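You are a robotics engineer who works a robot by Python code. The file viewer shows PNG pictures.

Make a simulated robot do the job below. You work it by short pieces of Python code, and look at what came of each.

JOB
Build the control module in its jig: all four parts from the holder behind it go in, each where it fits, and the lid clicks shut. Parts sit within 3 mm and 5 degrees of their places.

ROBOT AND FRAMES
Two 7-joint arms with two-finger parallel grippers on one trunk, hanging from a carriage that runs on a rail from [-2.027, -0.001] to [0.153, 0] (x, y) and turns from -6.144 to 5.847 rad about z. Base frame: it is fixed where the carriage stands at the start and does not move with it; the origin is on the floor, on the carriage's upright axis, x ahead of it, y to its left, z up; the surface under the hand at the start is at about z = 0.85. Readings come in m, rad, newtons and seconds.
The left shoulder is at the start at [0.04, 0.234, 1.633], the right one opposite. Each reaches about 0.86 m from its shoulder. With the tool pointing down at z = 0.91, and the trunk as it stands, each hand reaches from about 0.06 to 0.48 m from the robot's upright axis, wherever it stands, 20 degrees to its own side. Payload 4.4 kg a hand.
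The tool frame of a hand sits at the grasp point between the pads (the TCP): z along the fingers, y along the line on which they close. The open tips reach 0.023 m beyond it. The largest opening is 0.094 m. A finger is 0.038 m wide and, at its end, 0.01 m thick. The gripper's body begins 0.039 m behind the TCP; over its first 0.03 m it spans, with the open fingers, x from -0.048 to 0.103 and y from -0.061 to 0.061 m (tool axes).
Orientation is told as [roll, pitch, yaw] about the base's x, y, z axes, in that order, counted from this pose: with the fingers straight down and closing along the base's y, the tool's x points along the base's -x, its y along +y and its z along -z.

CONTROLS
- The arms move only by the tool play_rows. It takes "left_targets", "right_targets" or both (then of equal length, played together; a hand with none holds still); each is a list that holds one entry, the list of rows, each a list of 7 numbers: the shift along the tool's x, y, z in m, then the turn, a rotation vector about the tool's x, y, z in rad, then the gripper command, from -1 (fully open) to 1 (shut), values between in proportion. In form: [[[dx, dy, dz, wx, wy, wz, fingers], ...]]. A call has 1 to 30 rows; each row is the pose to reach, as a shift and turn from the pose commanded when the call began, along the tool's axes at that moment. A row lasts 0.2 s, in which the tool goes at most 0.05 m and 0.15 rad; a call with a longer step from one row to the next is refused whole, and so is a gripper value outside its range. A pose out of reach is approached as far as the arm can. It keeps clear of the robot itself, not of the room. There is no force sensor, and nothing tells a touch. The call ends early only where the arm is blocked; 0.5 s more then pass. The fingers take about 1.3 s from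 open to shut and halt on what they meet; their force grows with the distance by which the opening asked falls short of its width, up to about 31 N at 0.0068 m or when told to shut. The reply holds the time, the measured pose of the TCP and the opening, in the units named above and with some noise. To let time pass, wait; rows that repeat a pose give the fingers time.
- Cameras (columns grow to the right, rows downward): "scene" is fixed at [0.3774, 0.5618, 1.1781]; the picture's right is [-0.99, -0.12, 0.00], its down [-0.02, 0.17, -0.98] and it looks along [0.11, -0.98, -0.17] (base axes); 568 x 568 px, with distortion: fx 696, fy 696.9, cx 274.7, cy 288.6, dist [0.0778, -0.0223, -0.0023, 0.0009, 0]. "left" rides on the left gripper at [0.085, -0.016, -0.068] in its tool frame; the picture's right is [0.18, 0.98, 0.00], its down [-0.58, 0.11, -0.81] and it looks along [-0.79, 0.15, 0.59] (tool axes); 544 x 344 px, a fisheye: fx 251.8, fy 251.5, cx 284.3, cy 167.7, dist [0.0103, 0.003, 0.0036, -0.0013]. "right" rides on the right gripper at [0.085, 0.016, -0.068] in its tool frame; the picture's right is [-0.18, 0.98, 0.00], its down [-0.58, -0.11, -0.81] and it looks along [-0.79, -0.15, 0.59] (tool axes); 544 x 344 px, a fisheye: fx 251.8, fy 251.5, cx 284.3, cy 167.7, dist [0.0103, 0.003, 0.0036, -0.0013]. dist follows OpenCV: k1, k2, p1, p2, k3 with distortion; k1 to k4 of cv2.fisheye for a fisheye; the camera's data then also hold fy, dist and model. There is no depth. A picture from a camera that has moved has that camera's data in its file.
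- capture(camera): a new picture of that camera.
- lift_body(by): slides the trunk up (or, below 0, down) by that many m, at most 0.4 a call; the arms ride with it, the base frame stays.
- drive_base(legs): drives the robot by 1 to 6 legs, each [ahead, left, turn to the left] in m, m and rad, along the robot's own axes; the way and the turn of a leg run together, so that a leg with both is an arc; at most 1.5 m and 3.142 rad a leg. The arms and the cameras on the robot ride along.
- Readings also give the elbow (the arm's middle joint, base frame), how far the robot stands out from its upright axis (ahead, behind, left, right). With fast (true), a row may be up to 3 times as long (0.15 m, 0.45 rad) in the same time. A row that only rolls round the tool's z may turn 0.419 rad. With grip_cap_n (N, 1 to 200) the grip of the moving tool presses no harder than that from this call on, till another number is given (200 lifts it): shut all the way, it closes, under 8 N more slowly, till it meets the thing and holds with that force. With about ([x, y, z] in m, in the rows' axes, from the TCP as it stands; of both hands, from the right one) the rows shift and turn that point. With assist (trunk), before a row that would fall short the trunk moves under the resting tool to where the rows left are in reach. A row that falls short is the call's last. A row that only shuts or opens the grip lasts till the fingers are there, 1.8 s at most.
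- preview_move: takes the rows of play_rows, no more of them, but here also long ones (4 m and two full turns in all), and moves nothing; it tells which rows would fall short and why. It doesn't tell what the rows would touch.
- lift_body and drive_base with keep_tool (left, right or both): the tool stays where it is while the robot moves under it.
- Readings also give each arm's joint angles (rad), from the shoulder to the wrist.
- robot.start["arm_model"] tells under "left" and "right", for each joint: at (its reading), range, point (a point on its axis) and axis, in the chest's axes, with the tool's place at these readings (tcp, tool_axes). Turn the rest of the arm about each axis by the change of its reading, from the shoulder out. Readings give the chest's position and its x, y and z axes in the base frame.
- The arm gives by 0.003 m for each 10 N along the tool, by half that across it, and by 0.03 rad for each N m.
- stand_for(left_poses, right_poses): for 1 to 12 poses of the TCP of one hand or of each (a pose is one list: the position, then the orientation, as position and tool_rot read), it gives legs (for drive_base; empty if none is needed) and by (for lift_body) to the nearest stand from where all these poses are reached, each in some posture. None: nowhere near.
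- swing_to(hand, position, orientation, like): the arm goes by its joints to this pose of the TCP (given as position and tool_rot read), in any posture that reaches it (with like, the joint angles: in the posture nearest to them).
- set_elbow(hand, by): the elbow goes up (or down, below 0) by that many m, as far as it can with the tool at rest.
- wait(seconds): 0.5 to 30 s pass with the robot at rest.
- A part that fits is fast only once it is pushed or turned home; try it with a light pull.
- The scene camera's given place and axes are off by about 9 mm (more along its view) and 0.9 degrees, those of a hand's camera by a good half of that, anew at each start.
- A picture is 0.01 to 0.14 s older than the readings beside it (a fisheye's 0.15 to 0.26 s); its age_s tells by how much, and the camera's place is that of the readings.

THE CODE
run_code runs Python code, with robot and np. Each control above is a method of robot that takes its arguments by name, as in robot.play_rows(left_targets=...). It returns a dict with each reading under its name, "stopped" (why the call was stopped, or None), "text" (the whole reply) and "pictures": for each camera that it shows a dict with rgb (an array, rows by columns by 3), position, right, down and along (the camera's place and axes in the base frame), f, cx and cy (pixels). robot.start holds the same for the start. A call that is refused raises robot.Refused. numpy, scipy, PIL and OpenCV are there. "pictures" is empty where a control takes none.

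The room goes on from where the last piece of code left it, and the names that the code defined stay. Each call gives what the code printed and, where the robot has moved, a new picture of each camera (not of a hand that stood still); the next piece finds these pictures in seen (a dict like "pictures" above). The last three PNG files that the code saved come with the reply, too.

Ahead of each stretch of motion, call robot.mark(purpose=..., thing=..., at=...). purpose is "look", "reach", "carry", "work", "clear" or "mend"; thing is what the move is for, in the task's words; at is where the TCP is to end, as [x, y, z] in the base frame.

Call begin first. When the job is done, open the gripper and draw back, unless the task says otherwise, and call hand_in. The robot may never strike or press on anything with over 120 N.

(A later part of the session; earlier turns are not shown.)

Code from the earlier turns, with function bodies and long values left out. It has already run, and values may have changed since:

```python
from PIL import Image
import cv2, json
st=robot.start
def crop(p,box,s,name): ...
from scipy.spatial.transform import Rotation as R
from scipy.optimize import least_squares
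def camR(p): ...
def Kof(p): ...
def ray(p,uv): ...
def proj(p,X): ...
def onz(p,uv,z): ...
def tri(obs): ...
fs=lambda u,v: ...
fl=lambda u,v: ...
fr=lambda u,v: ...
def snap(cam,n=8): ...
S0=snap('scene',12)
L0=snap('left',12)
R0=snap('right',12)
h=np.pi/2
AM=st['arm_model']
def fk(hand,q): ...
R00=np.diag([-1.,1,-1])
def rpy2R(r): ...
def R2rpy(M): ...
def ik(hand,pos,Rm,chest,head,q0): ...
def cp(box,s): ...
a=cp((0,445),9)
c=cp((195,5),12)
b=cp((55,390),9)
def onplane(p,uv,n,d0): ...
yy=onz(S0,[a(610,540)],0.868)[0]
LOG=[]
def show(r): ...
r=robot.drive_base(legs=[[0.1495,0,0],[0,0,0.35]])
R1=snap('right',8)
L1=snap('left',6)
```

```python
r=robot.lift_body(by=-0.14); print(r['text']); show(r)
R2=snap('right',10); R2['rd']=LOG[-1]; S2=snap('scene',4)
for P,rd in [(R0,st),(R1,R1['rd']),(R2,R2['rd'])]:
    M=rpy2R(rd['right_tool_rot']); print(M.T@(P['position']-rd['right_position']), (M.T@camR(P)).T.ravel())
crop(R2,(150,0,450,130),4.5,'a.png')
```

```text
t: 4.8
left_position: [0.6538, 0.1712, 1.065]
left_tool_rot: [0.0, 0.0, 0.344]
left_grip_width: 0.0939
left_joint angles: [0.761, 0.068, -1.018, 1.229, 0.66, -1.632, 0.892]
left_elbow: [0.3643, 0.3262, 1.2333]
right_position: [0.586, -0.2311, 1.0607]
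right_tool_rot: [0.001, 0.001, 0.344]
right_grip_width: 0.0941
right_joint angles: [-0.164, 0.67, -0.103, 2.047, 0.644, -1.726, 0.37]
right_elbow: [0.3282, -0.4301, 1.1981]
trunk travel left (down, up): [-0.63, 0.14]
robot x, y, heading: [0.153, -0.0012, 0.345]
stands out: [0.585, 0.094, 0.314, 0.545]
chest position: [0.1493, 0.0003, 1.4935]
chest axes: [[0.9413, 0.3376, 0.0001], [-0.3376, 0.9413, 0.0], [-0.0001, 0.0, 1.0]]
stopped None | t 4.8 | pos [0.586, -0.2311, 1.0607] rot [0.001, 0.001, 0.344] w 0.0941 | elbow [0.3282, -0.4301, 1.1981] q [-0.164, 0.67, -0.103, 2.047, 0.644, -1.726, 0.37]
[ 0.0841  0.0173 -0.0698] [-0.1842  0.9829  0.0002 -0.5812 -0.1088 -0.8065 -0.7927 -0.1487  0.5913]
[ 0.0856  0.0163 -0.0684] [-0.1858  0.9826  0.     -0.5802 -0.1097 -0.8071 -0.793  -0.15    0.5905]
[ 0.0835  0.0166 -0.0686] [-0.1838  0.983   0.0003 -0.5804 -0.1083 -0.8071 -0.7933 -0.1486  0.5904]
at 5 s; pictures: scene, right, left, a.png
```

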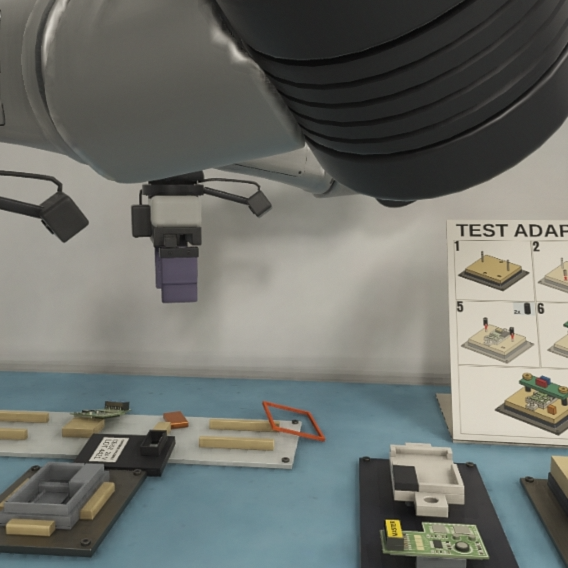

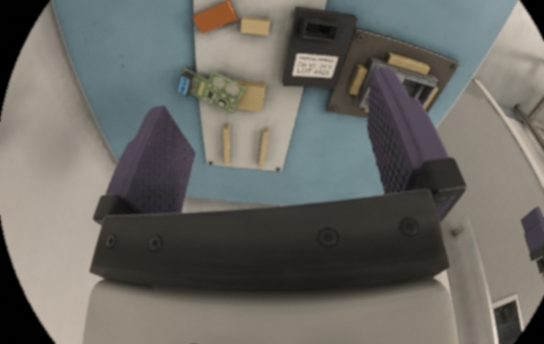

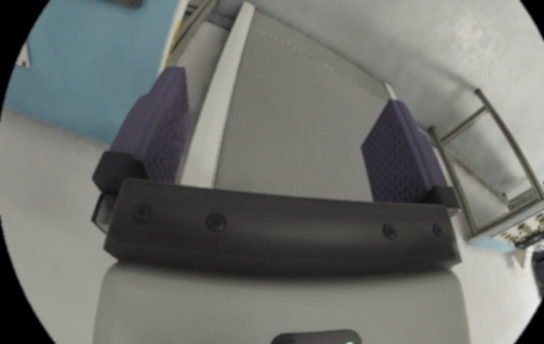

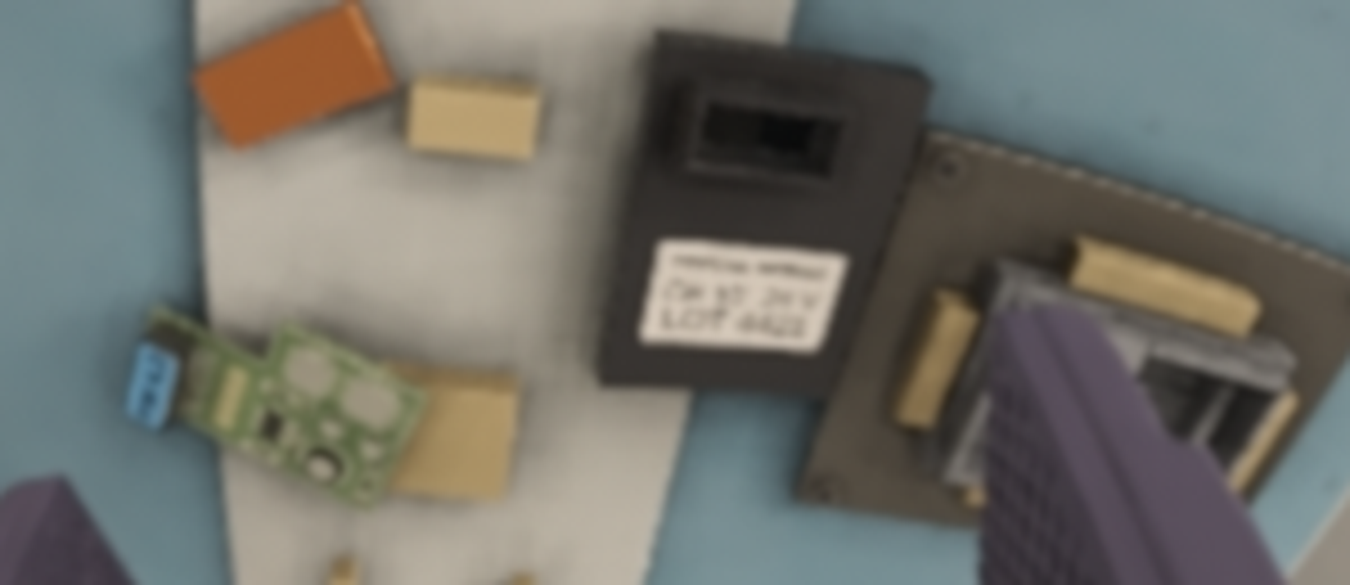

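```python
print(R1['position'],R2['position'],R1['along'],R2['along'],L1['position'],seen['left']['position'])
from scipy.spatial.transform import Slerp
MT=np.array([0.085,0.016,-0.068])
_r=np.array([-0.1843,0.9829,0]); _r/=np.linalg.norm(_r); _a=np.array([-0.7927,-0.1487,0.5912]); _a-=_r*(_a@_r); _a/=np.linalg.norm(_a)
MR=np.array([_r,np.cross(_a,_r),_a]).T
def tcp_of(p):
    M=camR(p)@MR.T; M=R.from_matrix(M).as_matrix(); return p['position']-M@MT, M
def cur():
    return tcp_of(robot.capture(camera='right')['pictures']['right'])
GRIP=[-1.0]
def gw(w): return float(np.clip(1-2*w/0.094,-1,1))
def plan(wps,v=0.04,w=0.13,start=None,ease=True):
    # wps: list of (pos,R,grip or None[,v]); rows relative to the present pose
    p0,M0=start if start is not None else cur()
    ps=[p0];Ms=[M0];gs=[GRIP[0]];T=[0.]
    for wp in wps:
        p=np.array(wp[0],float);M=wp[1] if wp[1] is not None else Ms[-1]; g=gs[-1] if len(wp)<3 or wp[2] is None else wp[2]
        vv=wp[3] if len(wp)>3 else v
        T.append(T[-1]+max(np.linalg.norm(p-ps[-1])/vv,R.from_matrix(Ms[-1].T@M).magnitude()/w,1e-3))
        ps.append(p);Ms.append(M);gs.append(g)
    n=max(1,int(np.ceil(T[-1])))
    if ease and n>=3:
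        inc=np.ones(n+1); inc[0]=.5; inc[-1]=.5
    else: inc=np.ones(n)
    ts=np.minimum(np.cumsum(inc)/inc.sum()*T[-1],T[-1])
    sl=Slerp(T,R.from_matrix(Ms)); ps=np.array(ps); rows=[]
    for t in ts:
        p=np.array([np.interp(t,T,ps[:,i]) for i in range(3)]); M=sl(t).as_matrix()
        rows.append([*map(float,M0.T@(p-p0)),*map(float,R.from_matrix(M0.T@M).as_rotvec()),float(np.interp(t,T,gs))])
    return rows
def play(rows,**kw):
    r=robot.play_rows(right_targets=[rows],**kw); GRIP[0]=rows[-1][6]; show(r); 
    if r['stopped']: print(r['text'])
    return r
def look(n=10,scene=True):
    p=snap('right',n); p['rd']=LOG[-1]; t,M=tcp_of(p); p['tcp']=t; p['M']=M; print('tcp',t,R2rpy(M))
    s=snap('scene',max(4,n//2)) if scene else None
    if s is not None: s['tcp']=t; s['M']=M; s['rd']=LOG[-1]
    return p,s
rows=plan([([0.66,-0.068,0.925],rpy2R([0,0,h]))]); print(len(rows))
print(robot.preview_move(right_targets=[rows])['text'])
```

```text
[ 0.5013 -0.2447  1.2684] [ 0.5019 -0.2437  1.1294] [ 0.7958  0.1264 -0.5922] [ 0.7962  0.1281 -0.5914] [0.5772 0.1281 1.2729] [0.5777 0.1277 1.1335]
11
every row is in reach
at 5 s; pictures: scene
```

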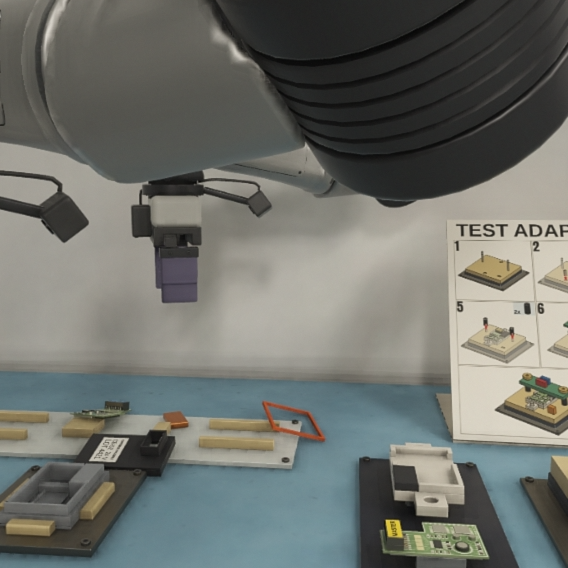

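```python
t1,M1=tcp_of(R1); t2,M2=tcp_of(R2)
p_=np.mean([t1-[0,0,.14],t2,np.array(R1['rd']['right_position'])-[0,0,.14],R2['rd']['right_position']],0)
CMD=[p_,rpy2R([0,0,0.3443])]; print(p_)
HIST=[]
def cur(): return CMD[0].copy(),CMD[1].copy()
def play(rows,**kw):
    r=robot.play_rows(right_targets=[rows],**kw); GRIP[0]=rows[-1][6]; show(r)
    e=np.array(rows[-1]); CMD[0]=CMD[0]+CMD[1]@e[:3]; CMD[1]=CMD[1]@R.from_rotvec(e[3:6]).as_matrix()
    if r['stopped']: print(r['text'])
    tc,Mc=tcp_of(r['pictures']['right']) if 'right' in r['pictures'] else (np.full(3,np.nan),np.eye(3))
    HIST.append(dict(cmd=CMD[0].copy(),cmdM=CMD[1].copy(),rd=np.array(r['right_position']),rdM=rpy2R(r['right_tool_rot']),cam=tc,camM=Mc,q=r['right_joint angles'],chest=r.get('chest position')))
    print('cmd',CMD[0],R2rpy(CMD[1]),'| read-cmd mm',((np.array(r['right_position'])-CMD[0])*1000).round(1),'cam-cmd mm',((tc-CMD[0])*1000).round(1),'chest',r.get('chest position'))
    return r
robot.mark(purpose='look',thing="the housing's pocket in the jig",at=[0.66,-0.068,0.925])
r=play(plan([([0.66,-0.068,0.925],rpy2R([0,0,h]))]))
R3,S3=look(14)
crop(R3,(170,0,380,160),6.5,'a.png')
```

```text
[ 0.5868 -0.2309  1.0605]
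stopped None | t 7.5 | pos [0.6591, -0.067, 0.9239] rot [-0.006, 0.002, 1.573] w 0.0941 | elbow [0.4473, -0.3009, 1.1799] q [0.347, 0.461, -0.742, 1.37, 0.578, -1.37, -0.686]
cmd [ 0.66  -0.068  0.925] [0.     0.     1.5708] | read-cmd mm [-0.9  1.  -1.1] cam-cmd mm [nan nan nan] chest [0.1493, 0.0004, 1.4935]
tcp [ 0.6597 -0.0657  0.926 ] [-0.0033  0.0011  1.5733]
at 8 s; pictures: scene, right, a.png
```

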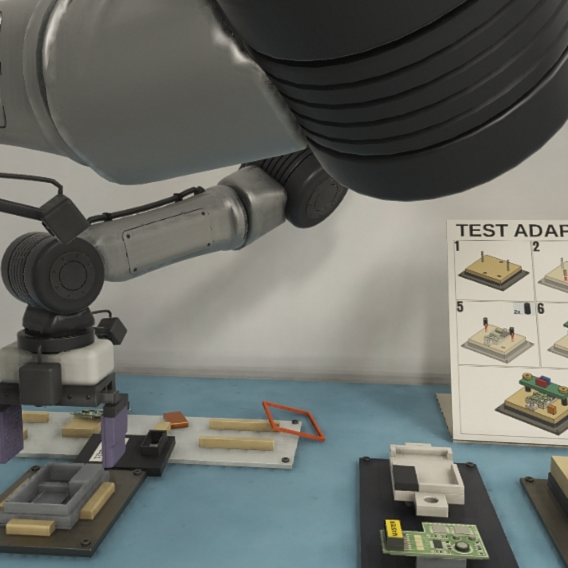

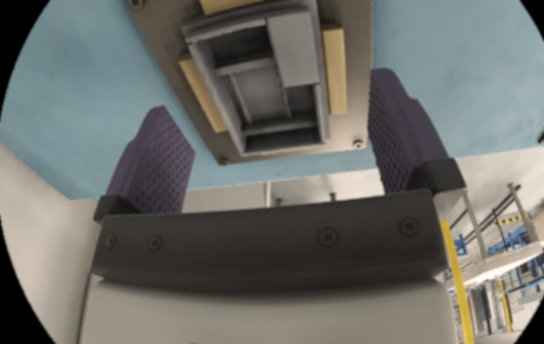

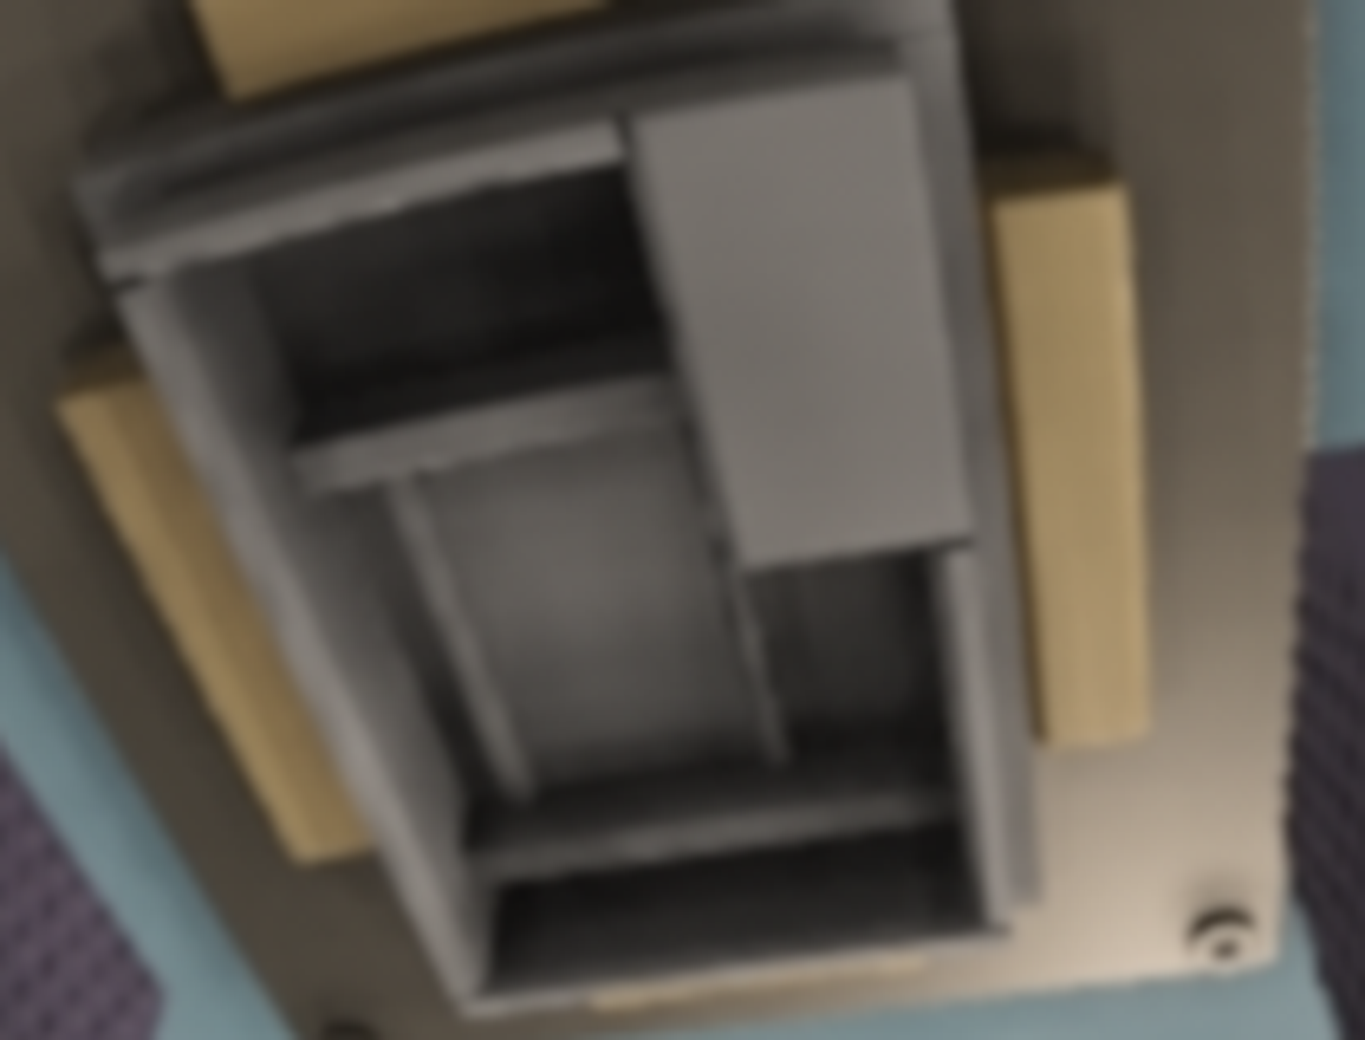

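```python
def gcrop(p,box,s,name,gain=1.0,gamma=1.0,lines=None,pts=None,grid=0):
    im=p['f32'] if 'f32' in p else p['rgb'].astype(np.float32)
    im=im[box[1]:box[3],box[0]:box[2]]
    im=cv2.resize(im,None,fx=s,fy=s,interpolation=cv2.INTER_CUBIC)
    im=np.ascontiguousarray((np.clip(im*gain/255,0,1)**gamma*255).astype(np.uint8))
    T=lambda uv:((np.array(uv)-box[:2]+.5)*s-.5)
    if lines:
        for ln in lines:
            col=(0,255,0)
            if isinstance(ln,tuple): ln,col=ln
            cv2.polylines(im,[np.round(T(ln)*16).astype(np.int32)],False,col,1,cv2.LINE_AA,4)
    if pts is not None:
        for q in pts: cv2.circle(im,tuple(np.round(T(q)*16).astype(int).tolist()),2*16,(255,0,0),-1,cv2.LINE_AA,4)
    if name: Image.fromarray(im).save(name)
    return im
gcrop(R3,(85,90,215,230),8,'a.png',1.5)
gcrop(R3,(355,55,480,225),7,'b.png',1.5)
gcrop(S2,(120,220,220,320),10,'c.png',1.4)
```

```text
at 8 s; pictures: a.png, b.png, c.png
```

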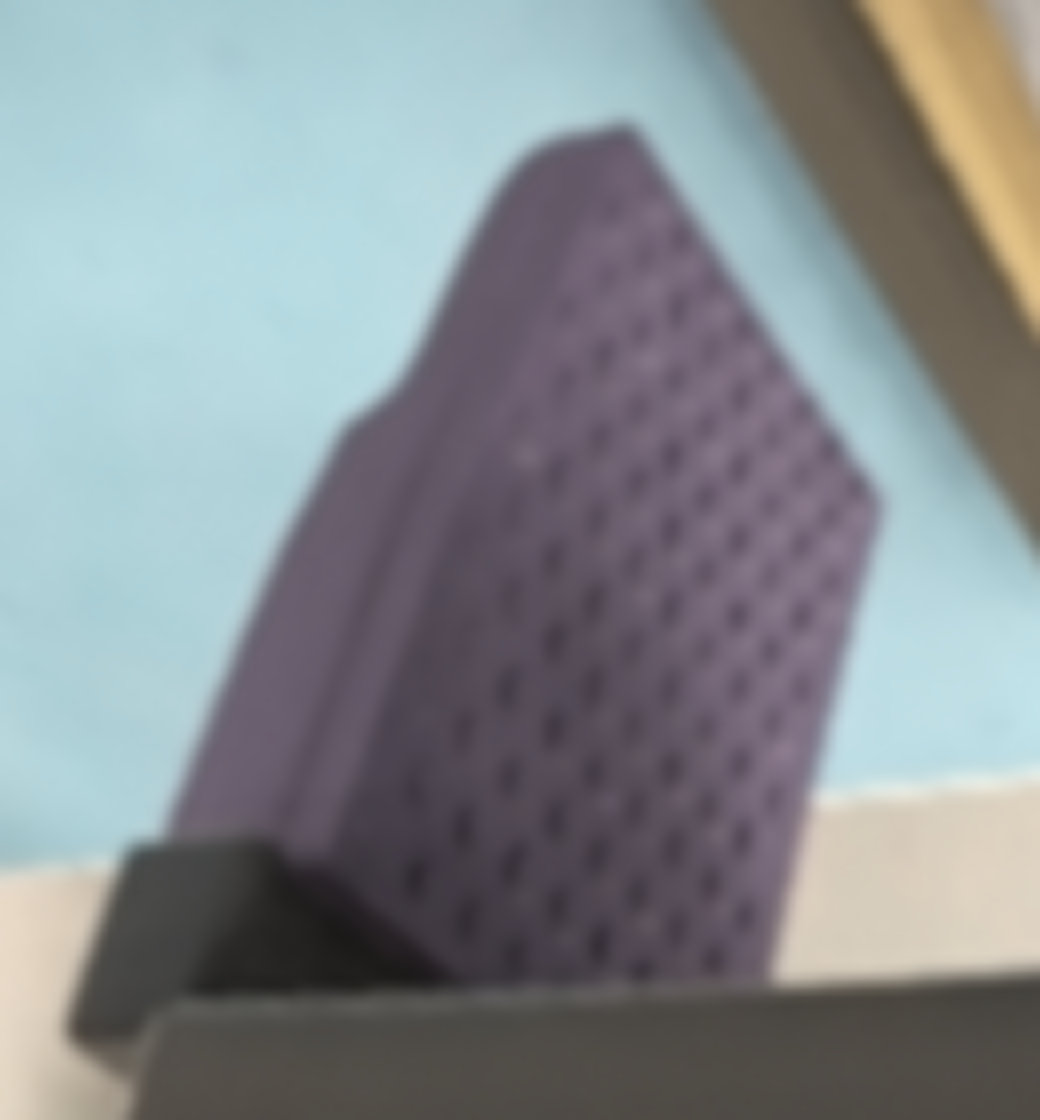

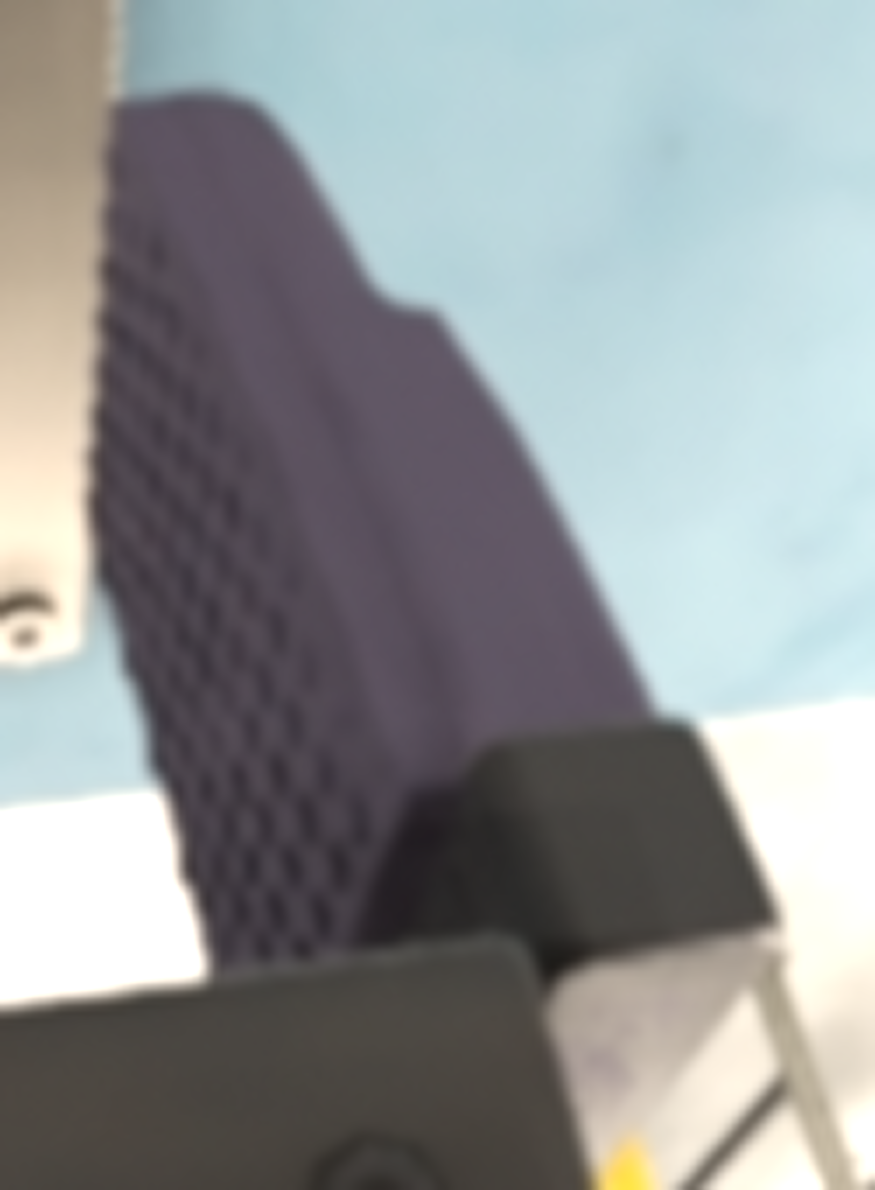

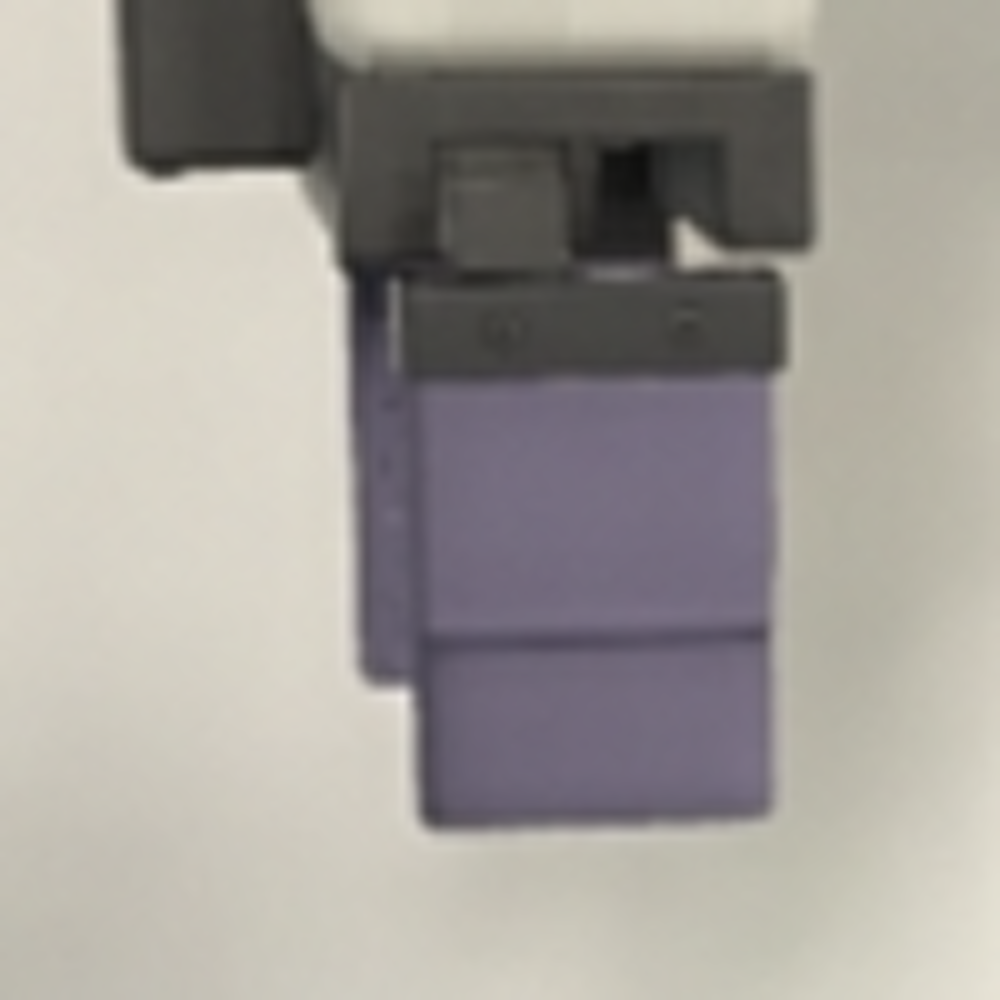

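```python
gcrop(R2,(270,0,470,125),7,'a.png',1.3,0.8)
gcrop(R1,(270,0,430,80),9,'b.png',1.3,0.8)
gcrop(R2,(170,0,290,120),10,'c.png',1.1)
```

```text
at 8 s; pictures: a.png, b.png, c.png
```

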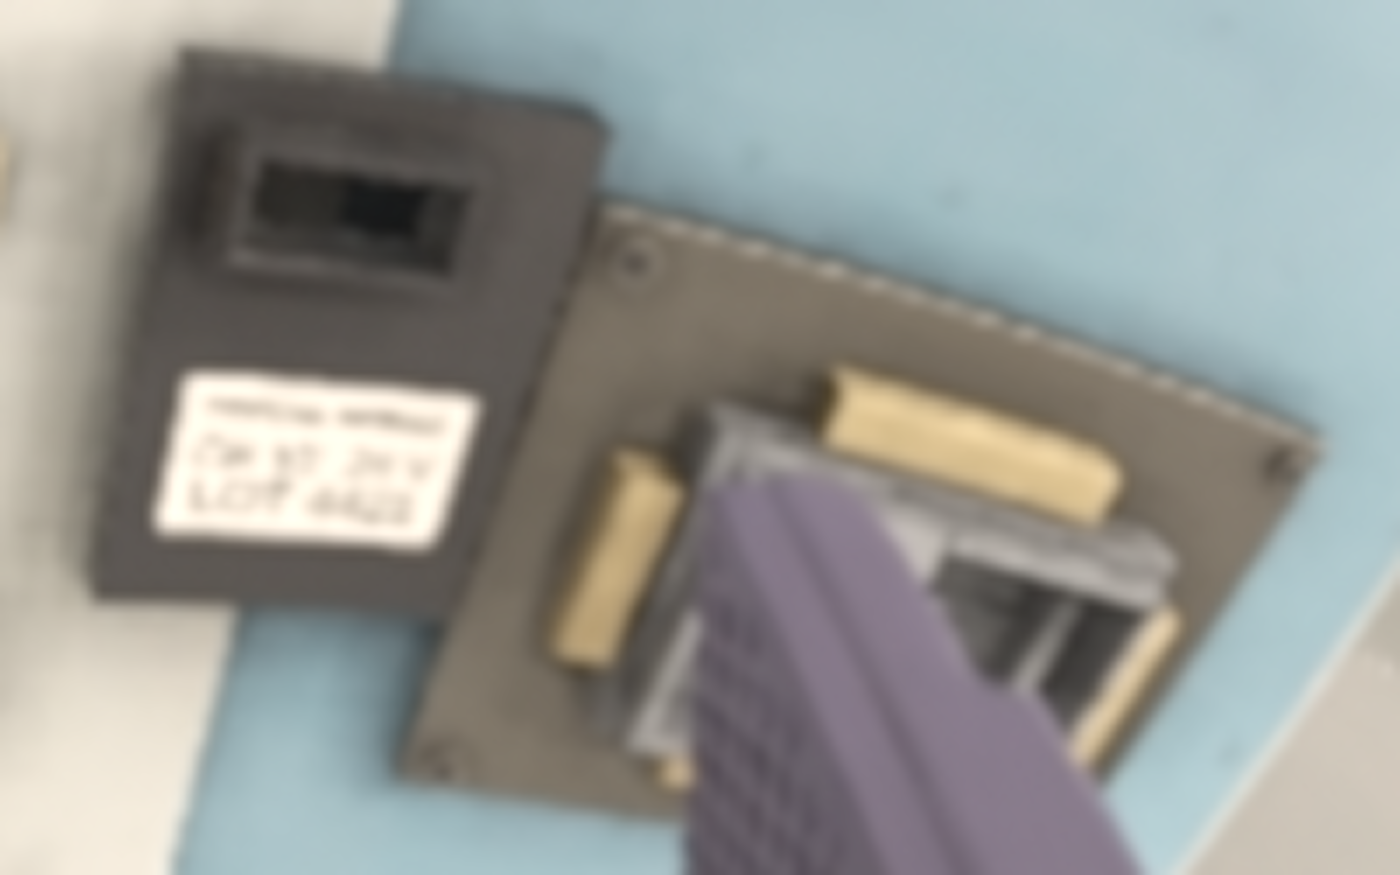

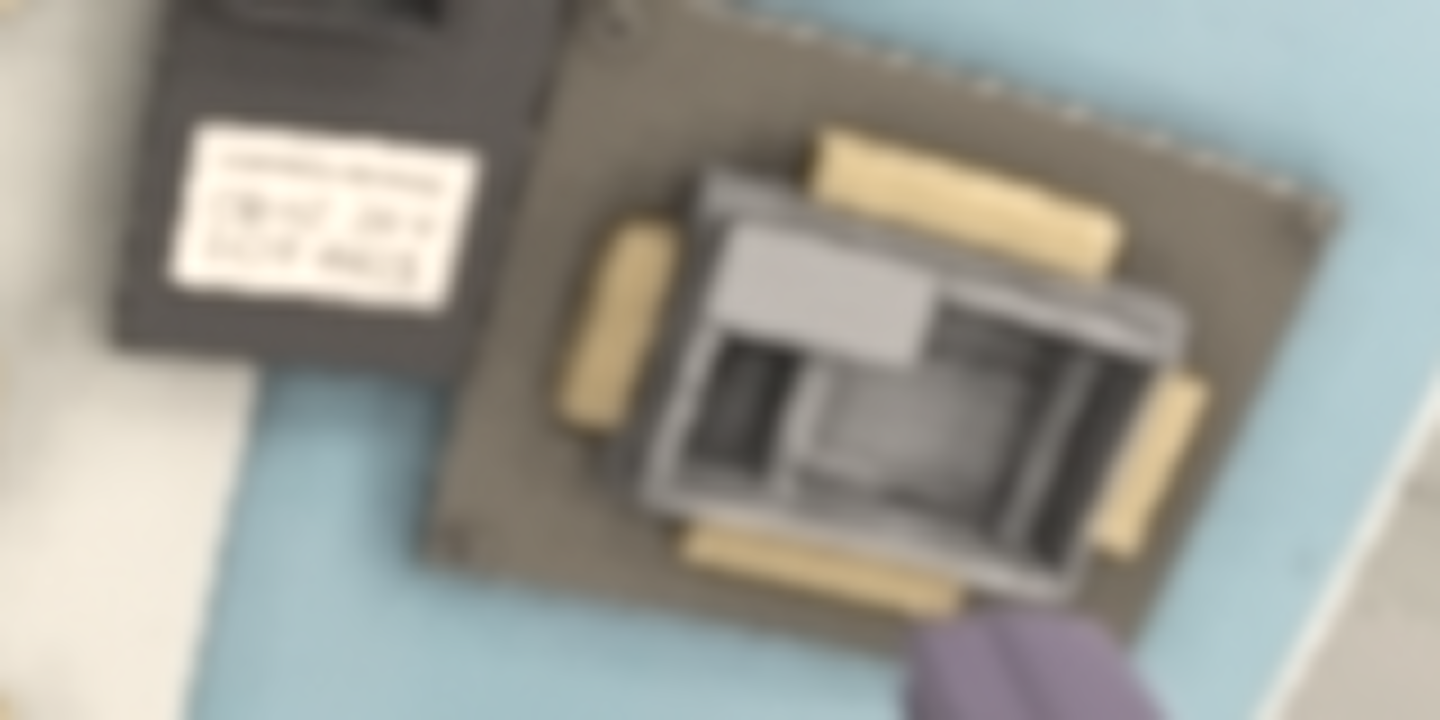

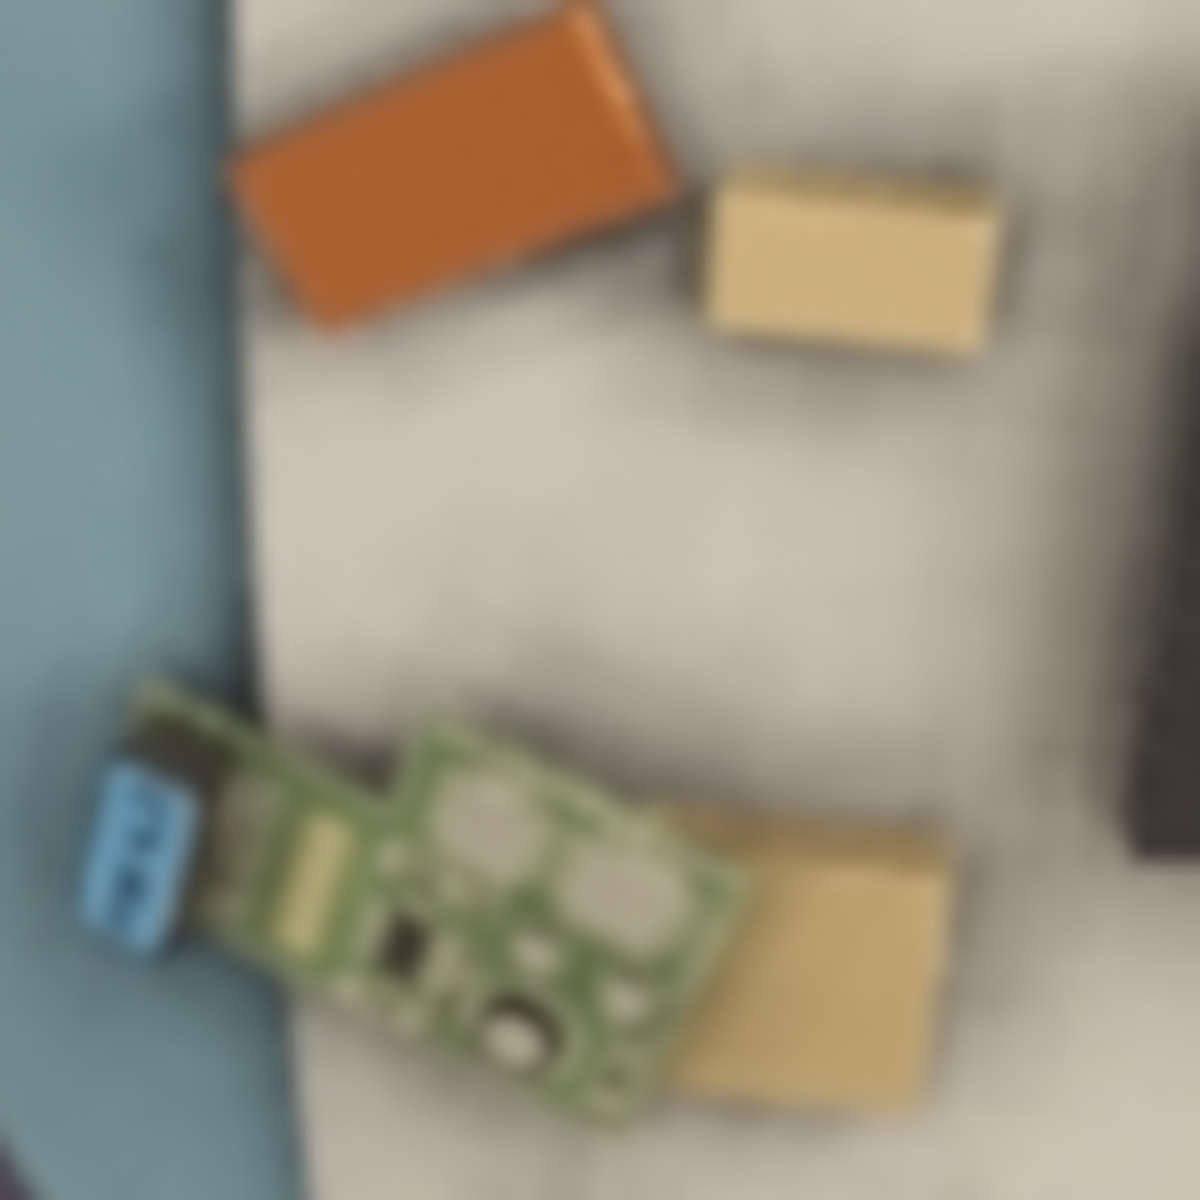

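```python
c3=cp((170,0),6.5); c2a=cp((270,0),7); c2c=cp((170,0),10); c1=cp((270,0),9); fa=cp((85,90),8); fb=cp((355,55),7); sc=cp((120,220),10)
def meanpose(p,rd,cmd=None):
    t,M=tcp_of(p); ts=[t,np.array(rd['right_position'])]; Ms=[M,rpy2R(rd['right_tool_rot'])]
    return np.mean(ts,0),R.from_matrix(Ms).mean().as_matrix()
V={}
for n,p,rd in [('R0',R0,st),('R1',R1,R1['rd']),('R2',R2,R2['rd']),('R3',R3,R3['rd'])]:
    p['t0'],p['M0']=meanpose(p,rd); p['w']=rd['right_grip_width']; V[n]=p
V['S']=S0
OBS={'J1':[('S',a(772,864)),('R3',c3(1224,947)),('R2',c2a(1287,462)),('R1',c1(1303,232))],
'J2':[('S',a(1237,238)),('R2',c2a(634,262)),('R1',c1(617,22))],
'J3':[('S',a(320,203)),('R2',c2a(441,768)),('R1',c1(458,545))],
'B0':[('S',a(937,172)),('R3',c3(910,76)),('R1',c1(733,222))],
'B2':[('S',a(622,333)),('R3',c3(750,572)),('R1',c1(915,368))],
'Wpp':[('S',a(42,517)),('R3',c3(465,1020)),('R1',c1(1070,603))],
'Wmp':[('S',a(610,540)),('R3',c3(1008,935)),('R1',c1(1172,362)),('R2',c2a(1157,612))],
'Wpm':[('S',a(425,157)),('R3',c3(97,262)),('R1',c1(638,505)),('R2',c2a(628,750))],
'Smm':[('S',a(984,236)),('R3',c3(955,35))],
'Smp':[('S',a(637,650)),('R3',c3(1042,903))],
'l1':[('S',b(668,431)),('R2',c2a(183,370)),('R1',c1(192,122))],
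'l2':[('S',b(549,650)),('R2',c2a(484,397)),('R1',c1(482,152))],
'l3':[('S',b(303,641)),('R2',c2a(433,550)),('R1',c1(443,311))],
'l4':[('S',b(441,423)),('R2',c2a(153,532)),('R1',c1(166,285))],
'p1':[('S',b(977,210)),('R2',c2c(325,343)),('R0',fr(305,577))],
'p2':[('S',b(1130,190)),('R2',c2c(222,178)),('R0',fr(280,540))],
'H1':[('S',fs(1141,357)),('R0',fr(603,174))],'H2':[('S',fs(1181,207)),('R0',fr(261,201))],
'Pmp':[('S',a(818,942)),('R3',c3(1278,965)),('R2',c2a(1325,447)),('R1',c1(1343,213))],
'g1':[('S',fs(1055,128)),('R0',fr(185,345))],'g2':[('S',fs(1238,172)),('R0',fr(108,182))],'g3':[('S',fs(1296,272)),('R0',fr(377,76))],'g4':[('S',fs(1095,236)),('R0',fr(442,253))]}
FING=[((.019,-.047,.023),fa(628,115)),((-.019,-.047,.023),fa(886,500)),((.019,.047,.023),fb(113,103)),((-.019,.047,.023),fb(88,520))]
SF=[('R2',(-.019,.055,.023),sc(422,830)),('R2',(.019,.055,.023),sc(773,818)),('R2',(-.019,-.047,.023),sc(362,688))]
def rv(v): return cv2.Rodrigues(np.array(v,float))[0]
def mk(p,pos,Rc):
    q={k:p[k] for k in('f','fy','cx','cy','dist','model')}; q['position']=pos; q['right'],q['down'],q['along']=Rc.T; return q
def toolpose(n,x):
    p=V[n]; d=x.get('d'+n,np.zeros(6)); return p['t0']+d[:3],rv(d[3:])@p['M0']
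def toolcam(x): return mk(R0,MT+x['he'][:3],MR@rv(x['he'][3:]))
def cam(n,x):
    if n[0]=='S': return mk(S0,S0['position']+x['sc'][:3],camR(S0)@rv(x['sc'][3:]))
    t,M=toolpose(n,x); return mk(R0,t+M@(MT+x['he'][:3]),M@MR@rv(x['he'][3:]))
def solve(x,free,fun,loss='soft_l1',fs_=1.0,nfev=40):
    sizes=[np.size(x[k]) for k in free]
    def un(v):
        y=dict(x); i=0
        for k,s in zip(free,sizes):
            y[k]=v[i:i+s]/1000 if np.ndim(x[k]) else v[i]/1000; i+=s
        return y
    v0=np.concatenate([np.atleast_1d(x[k]) for k in free])*1000
    s=least_squares(lambda v:fun(un(v)),v0,loss=loss,f_scale=fs_,max_nfev=nfev,x_scale='jac')
    try: sd=np.sqrt(np.diag(np.linalg.pinv(s.jac.T@s.jac)))
    except Exception: sd=np.zeros(len(v0))
    y=un(s.x); y['_sd']={}; i=0
    for k,n in zip(free,sizes): y['_sd'][k]=sd[i:i+n]; i+=n
    return y
X={'he':np.zeros(6),'sc':np.zeros(6)}
for n in('R0','R1','R2','R3'): X['d'+n]=np.zeros(6)
for k,o in OBS.items(): X[k]=tri([(V[n],uv) for n,uv in o])[0]
def camprior(x):
    r=[x['he']/[.003,.003,.003,.006,.006,.006],x['sc']/[.007,.009,.007,.01,.01,.01]]
    for n in V:
        if 'd'+n in x: r.append(x['d'+n]/[.0005,.0005,.0005,.001,.001,.001])
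    return np.concatenate(r)
def fpts(x,verbose=False):
    C={n:cam(n,x) for n in V}; r=[]
    for k,o in OBS.items():
        e=[proj(C[n],x[k])[0]-uv for n,uv in o]; r+=e
        if verbose: print(k,x[k],np.round(e,1).tolist())
    tc=toolcam(x); e=[proj(tc,P)[0]-uv for P,uv in FING]; r+=e
    if verbose: print('fing',np.round(e,1).tolist())
    e=[]
    for n,P,uv in SF:
        t,M=toolpose(n,x); e.append(proj(C['S'],t+M@P)[0]-uv)
    r+=e
    if verbose: print('sf',np.round(e,1).tolist())
    return np.concatenate(r)/0.5
X=solve(X,[k for k in X],lambda x:np.r_[fpts(x),camprior(x)],fs_=2.)
fpts(X,True)
for k in ['he','sc','dR0','dR1','dR2','dR3']: print(k,X[k]*1000,X['_sd'][k].round(1))
```

```text
J1 [0.6063 0.0118 0.8612] [[0.2, 0.2], [0.1, -0.2], [0.0, 1.5], [0.1, 0.0]]
J2 [ 0.6066 -0.1313  0.8612] [[0.2, 0.1], [0.0, -0.0], [-0.1, 0.4]]
J3 [ 0.7203 -0.1315  0.8607] [[0.3, 0.2], [-0.3, 0.2], [0.4, 0.4]]
B0 [ 0.6336 -0.1052  0.8796] [[-0.3, 0.1], [0.2, -0.2], [0.2, 0.5]]
B2 [ 0.6523 -0.0636  0.8782] [[0.8, 0.2], [-0.3, 0.4], [-0.6, -0.4]]
Wpp [ 0.6924 -0.0135  0.8804] [[-0.2, -0.0], [0.2, 0.1], [-0.6, -0.2]]
Wmp [ 0.634  -0.0155  0.8797] [[-0.4, -0.2], [-0.3, 0.3], [-0.4, -1.2], [0.2, -1.2]]
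Wpm [ 0.6938 -0.1046  0.8791] [[0.3, 0.2], [-0.2, -0.1], [0.5, 0.0], [0.2, 0.1]]
Smm [ 0.6296 -0.1054  0.872 ] [[-1.5, -0.0], [0.4, -0.2]]
Smp [ 0.6293 -0.0103  0.8707] [[-0.3, -0.1], [0.2, -0.1]]
l1 [ 0.6379 -0.2003  0.8704] [[0.7, 0.3], [-0.4, 0.4], [0.5, 0.4]]
l2 [ 0.6364 -0.1487  0.8628] [[0.2, 0.1], [-0.0, -0.0], [0.0, 0.4]]
l3 [ 0.6681 -0.1485  0.8631] [[-0.3, -0.2], [0.1, -0.2], [-0.1, -0.3]]
l4 [ 0.669  -0.1996  0.8709] [[0.0, 0.0], [-0.4, 0.1], [0.5, -0.2]]
p1 [ 0.6279 -0.3059  0.8641] [[-0.2, -0.1], [-0.1, -0.2], [0.1, 0.0]]
p2 [ 0.6077 -0.3168  0.864 ] [[-0.2, -0.0], [0.3, -0.5], [-0.5, 1.0]]
H1 [ 0.4525 -0.1864  0.8585] [[0.1, 0.0], [-0.0, 0.2]]
H2 [ 0.4524 -0.3094  0.8579] [[-0.0, -0.0], [-0.0, -0.1]]
Pmp [0.5988 0.0199 0.8584] [[0.0, -0.2], [-0.5, -0.1], [0.3, -0.1], [0.3, -0.6]]
g1 [ 0.4987 -0.343   0.8719] [[-0.2, -0.1], [-0.0, -0.4]]
g2 [ 0.4379 -0.36    0.8529] [[-0.5, -0.2], [-0.0, -0.7]]
g3 [ 0.4123 -0.2658  0.8544] [[0.3, 0.1], [-0.0, 0.6]]
g4 [ 0.4735 -0.2488  0.87  ] [[-0.2, -0.1], [-0.0, -0.3]]
fing [[0.4, -0.3], [1.0, 1.1], [-0.3, -1.5], [-0.8, 1.8]]
sf [[0.2, 0.2], [-0.1, -0.1], [0.6, -0.2]]
he [-8.5165  4.6966  2.5705 -1.1374  8.3922  6.4081] [0.4 0.4 0.4 2.5 2.4 2.5]
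sc [-3.2147 -4.3439 -1.2035 10.1028 -3.1509  2.3774] [2.7 2.9 3.4 4.2 3.2 3. ]
dR0 [-0.0616 -0.2189  0.0002 -0.2381 -0.0155 -0.3606] [0.5 0.5 0.5 1.  1.  1. ]
dR1 [-0.0982  0.4801 -0.1889  0.2679  0.1644  0.5718] [0.4 0.5 0.5 0.9 0.9 1. ]
dR2 [ 0.1728  0.1206 -0.1117  0.2956  0.168  -0.1682] [0.4 0.4 0.4 0.9 1.  1. ]
dR3 [ 0.005  -0.3445  0.3174 -0.1222 -0.0856 -0.2028] [0.4 0.5 0.5 1.  1.  1. ]
at 8 s; pictures: none, as the robot has not moved
```

```python
from scipy.ndimage import map_coordinates, gaussian_filter
def Rz(t): return rv([0,0,t])
def measure(img,uv,nrm,rng=2.5,minmag=3.0,pol=None):
    # sub-pixel edge along the normal
    s=np.arange(-rng-1,rng+1.01,0.25); tg=np.c_[-nrm[:,1],nrm[:,0]]
    prof=0
    for t in(-1,0,1):
        P=uv[:,None,:]+s[None,:,None]*nrm[:,None,:]+t*tg[:,None,:]
        prof=prof+np.stack([map_coordinates(img[...,c],[P[...,1],P[...,0]],order=3,mode='nearest',prefilter=False) for c in range(3)],-1)/3
    g=(prof[:,4:]-prof[:,:-4]); ss=s[2:-2]
    mag=np.linalg.norm(g,axis=2)/np.sqrt(3) if pol is None else (np.maximum(g@np.array(pol[0])*pol[1],0))
    off=np.full(len(uv),np.nan); mg=np.zeros(len(uv))
    for i in range(len(uv)):
        m=mag[i]; pk=[j for j in range(1,len(m)-1) if m[j]>=m[j-1] and m[j]>m[j+1] and abs(ss[j])<=rng and m[j]>minmag]
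        if not pk: continue
        j=max(pk,key=lambda j:m[j]*np.exp(-.5*(ss[j]/rng*1.3)**2))
        off[i]=ss[j]+0.25*.5*(m[j-1]-m[j+1])/(m[j-1]-2*m[j]+m[j+1]); mg[i]=m[j]
    return off,mg
from scipy.ndimage import spline_filter
def spl(p):
    if 'spl' not in p: p['spl']=np.stack([spline_filter(p['f32'][...,c].astype(float),3,mode='nearest') for c in range(3)],-1)
    return p['spl']
def occluded(c0,P,boxes):
    occ=np.zeros(len(P),bool)
    for (o,Rb,lo,hi) in boxes:
        a0=(c0-o)@Rb; d=(P-o)@Rb-a0; d[np.abs(d)<1e-12]=1e-12
        t1=(np.array(lo)+2e-4-a0)/d; t2=(np.array(hi)-2e-4-a0)/d
        tn=np.minimum(t1,t2).max(1); tf=np.maximum(t1,t2).min(1)
        occ|=(tn<tf)&(tn<1)&(tf>0)
    return occ
def gripboxes(t,M,w,m=0.0015):
    B=[]
    for s in(1,-1):
        for y1,z0,z1 in[(.010,.003,.023),(.016,-.04,.004)]:
            ys=sorted([s*(w/2-m),s*(w/2+y1+m)]); B.append((t,M,[-.019-m,ys[0],z0],[.019+m,ys[1],z1+m]))
    B.append((t,M,[-.03,-.062,-.11],[.028,.062,-.037])); return B
def collect(n,x,edges,boxes,step=3.,rng=2.5,minmag=3.0,camf=None,img=None):
    # edges: dict name->(A,B); returns samples (name,t,measured uv,normal,mag)
    C=camf if camf is not None else cam(n,x); img=spl(V[n]) if img is None else img; H,W=img.shape[:2]; out=[]
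    for k,e in edges.items():
        A,B=e[:2]; pol=e[2] if len(e)>2 else None
        ua,ub=proj(C,[A,B]); Lp=np.linalg.norm(ua-ub)
        if not(6<Lp<900): continue
        ts=np.arange(2.5,Lp-2.4,step)/Lp
        if len(ts)==0: continue
        P=A+ts[:,None]*(B-A); uv=proj(C,P); d=proj(C,P+1e-4*(B-A))-uv; d/=np.linalg.norm(d,axis=1)[:,None]; nr=np.c_[-d[:,1],d[:,0]]
        ok=(uv[:,0]>3)&(uv[:,0]<W-4)&(uv[:,1]>2)&(uv[:,1]<H-4)&~occluded(C['position'],P,boxes)
        if not ok.any(): continue
        off,mg=measure(img,uv[ok],nr[ok],rng,minmag,pol); g=~np.isnan(off)
        if g.any(): out.append((k,ts[ok][g],uv[ok][g]+off[g,None]*nr[ok][g],nr[ok][g],mg[g]))
    return out
def eres(C,edges,samples,sig=0.5):
    if not samples: return np.zeros(0)
    P=np.concatenate([edges[k][0]+ts[:,None]*(edges[k][1]-edges[k][0]) for k,ts,_,_,_ in samples])
    uv=np.concatenate([s[2] for s in samples]); nr=np.concatenate([s[3] for s in samples])
    w=np.concatenate([np.minimum(1,s[4]/10)*min(1,np.sqrt(5/len(s[1]))) for s in samples])
    return ((proj(C,P)-uv)*nr).sum(1)*w/sig
def curves(C,edges,col=(0,255,0),boxes=None):
    out=[]
    for e in edges.values():
        P=e[0]+np.linspace(0,1,25)[:,None]*(e[1]-e[0]); uv=proj(C,P)
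        if boxes is None: out.append((uv,col)); continue
        ok=~occluded(C['position'],P,boxes)
        for i in range(24):
            if ok[i] and ok[i+1]: out.append((uv[i:i+2],col))
    return out
def rect(pre,o,Rb,x0,x1,y0,y1,z):
    c=[o+Rb@np.array(v) for v in[(x0,y0,z),(x1,y0,z),(x1,y1,z),(x0,y1,z)]]
    return {pre+'-y':(c[0],c[1]),pre+'+x':(c[1],c[2]),pre+'+y':(c[2],c[3]),pre+'-x':(c[3],c[0])}
X.update(hx=.6635,hy=-.0597,hyaw=0.,wx=.030,wy=.045,zr=.8797,ix=.0265,iy=.0415,bx=.034,by=.049,zs=.8705,kx=-.011,ky=-.004,zp=.8584,px=.0647,py=.0797,zt=.8515,r1a=-.022,r1b=-.016,r2a=.028,r2b=.033,zb=.868,zf=.8615,ra=.016,rb=-.011,zl=.8635,pox=0.,poy=0.)
def housing(x):
    o=np.array([x['hx'],x['hy'],0]); Rb=Rz(x['hyaw']); T=lambda *v:o+Rb@np.array(v)
    wx,wy,ix,iy,zr,kx,ky,zb,zf,zl=[x[k] for k in'wx wy ix iy zr kx ky zb zf zl'.split()]
    E=rect('rim',o,Rb,-wx,wx,-wy,wy,zr); E.update(rect('step',o,Rb,-x['bx'],x['bx'],-x['by'],x['by'],x['zs']))
    E.update(rect('plate',o,Rb,x['pox']-x['px'],x['pox']+x['px'],x['poy']-x['py'],x['poy']+x['py'],x['zp']))
    E.update({'in-y':(T(kx,-iy,zr),T(ix,-iy,zr)),'in+x':(T(ix,-iy,zr),T(ix,iy,zr)),'in+y':(T(ix,iy,zr),T(-ix,iy,zr)),'in-x':(T(-ix,iy,zr),T(-ix,ky,zr)),
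      'key+x':(T(kx,-iy,zr),T(kx,ky,zr)),'key+y':(T(kx,ky,zr),T(-ix,ky,zr)),
      'r1a':(T(kx,x['r1a'],zb),T(ix,x['r1a'],zb)),'r1b':(T(kx,x['r1b'],zb),T(ix,x['r1b'],zb)),'r2a':(T(-ix,x['r2a'],zb),T(ix,x['r2a'],zb)),'r2b':(T(-ix,x['r2b'],zb),T(ix,x['r2b'],zb)),
      'r1f':(T(kx,x['r1b'],zf),T(ix,x['r1b'],zf)),'r2f':(T(-ix,x['r2a'],zf),T(ix,x['r2a'],zf))})
    B=[(o,Rb,[-wx,-wy,.85],[kx,ky,zr]),(o,Rb,[-wx,-wy,.85],[wx,-iy,zr]),(o,Rb,[-wx,iy,.85],[wx,wy,zr]),(o,Rb,[-wx,-wy,.85],[-ix,wy,zr]),(o,Rb,[ix,-wy,.85],[wx,wy,zr]),
       (o,Rb,[-ix,x['r1a'],.85],[ix,x['r1b'],zb]),(o,Rb,[-ix,x['r2a'],.85],[ix,x['r2b'],zb])]
    for s in(1,-1):
        B.append((o,Rb,[min(s*x['bx'],s*ix),-x['by'],.85],[max(s*x['bx'],s*ix),x['by'],x['zs']])); B.append((o,Rb,[-x['bx'],min(s*x['by'],s*iy),.85],[x['bx'],max(s*x['by'],s*iy),x['zs']]))
    return E,B
for n,box,s,f in[('R3',(170,0,380,170),6,'a.png'),('S',(0,445,150,565),9,'b.png')]:
    E,B=housing(X); gcrop(V[n],box,s,f,1.5,.8,curves(cam(n,X),E,boxes=B))
CS,C3=cam('S',X),cam('R3',X)
print(tri([(CS,a(352,365)),(C3,c3(308,495))]),tri([(CS,a(375,332)),(C3,c3(292,452))]))
```

```text
(array([ 0.6893, -0.074 ,  0.8685]), [array([-0.3, -0.1]), array([ 0.5, -0.4])]) (array([ 0.6889, -0.0793,  0.8699]), [array([-0.1, -0. ]), array([ 0.2, -0.1])])
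at 8 s; pictures: a.png, b.png
```

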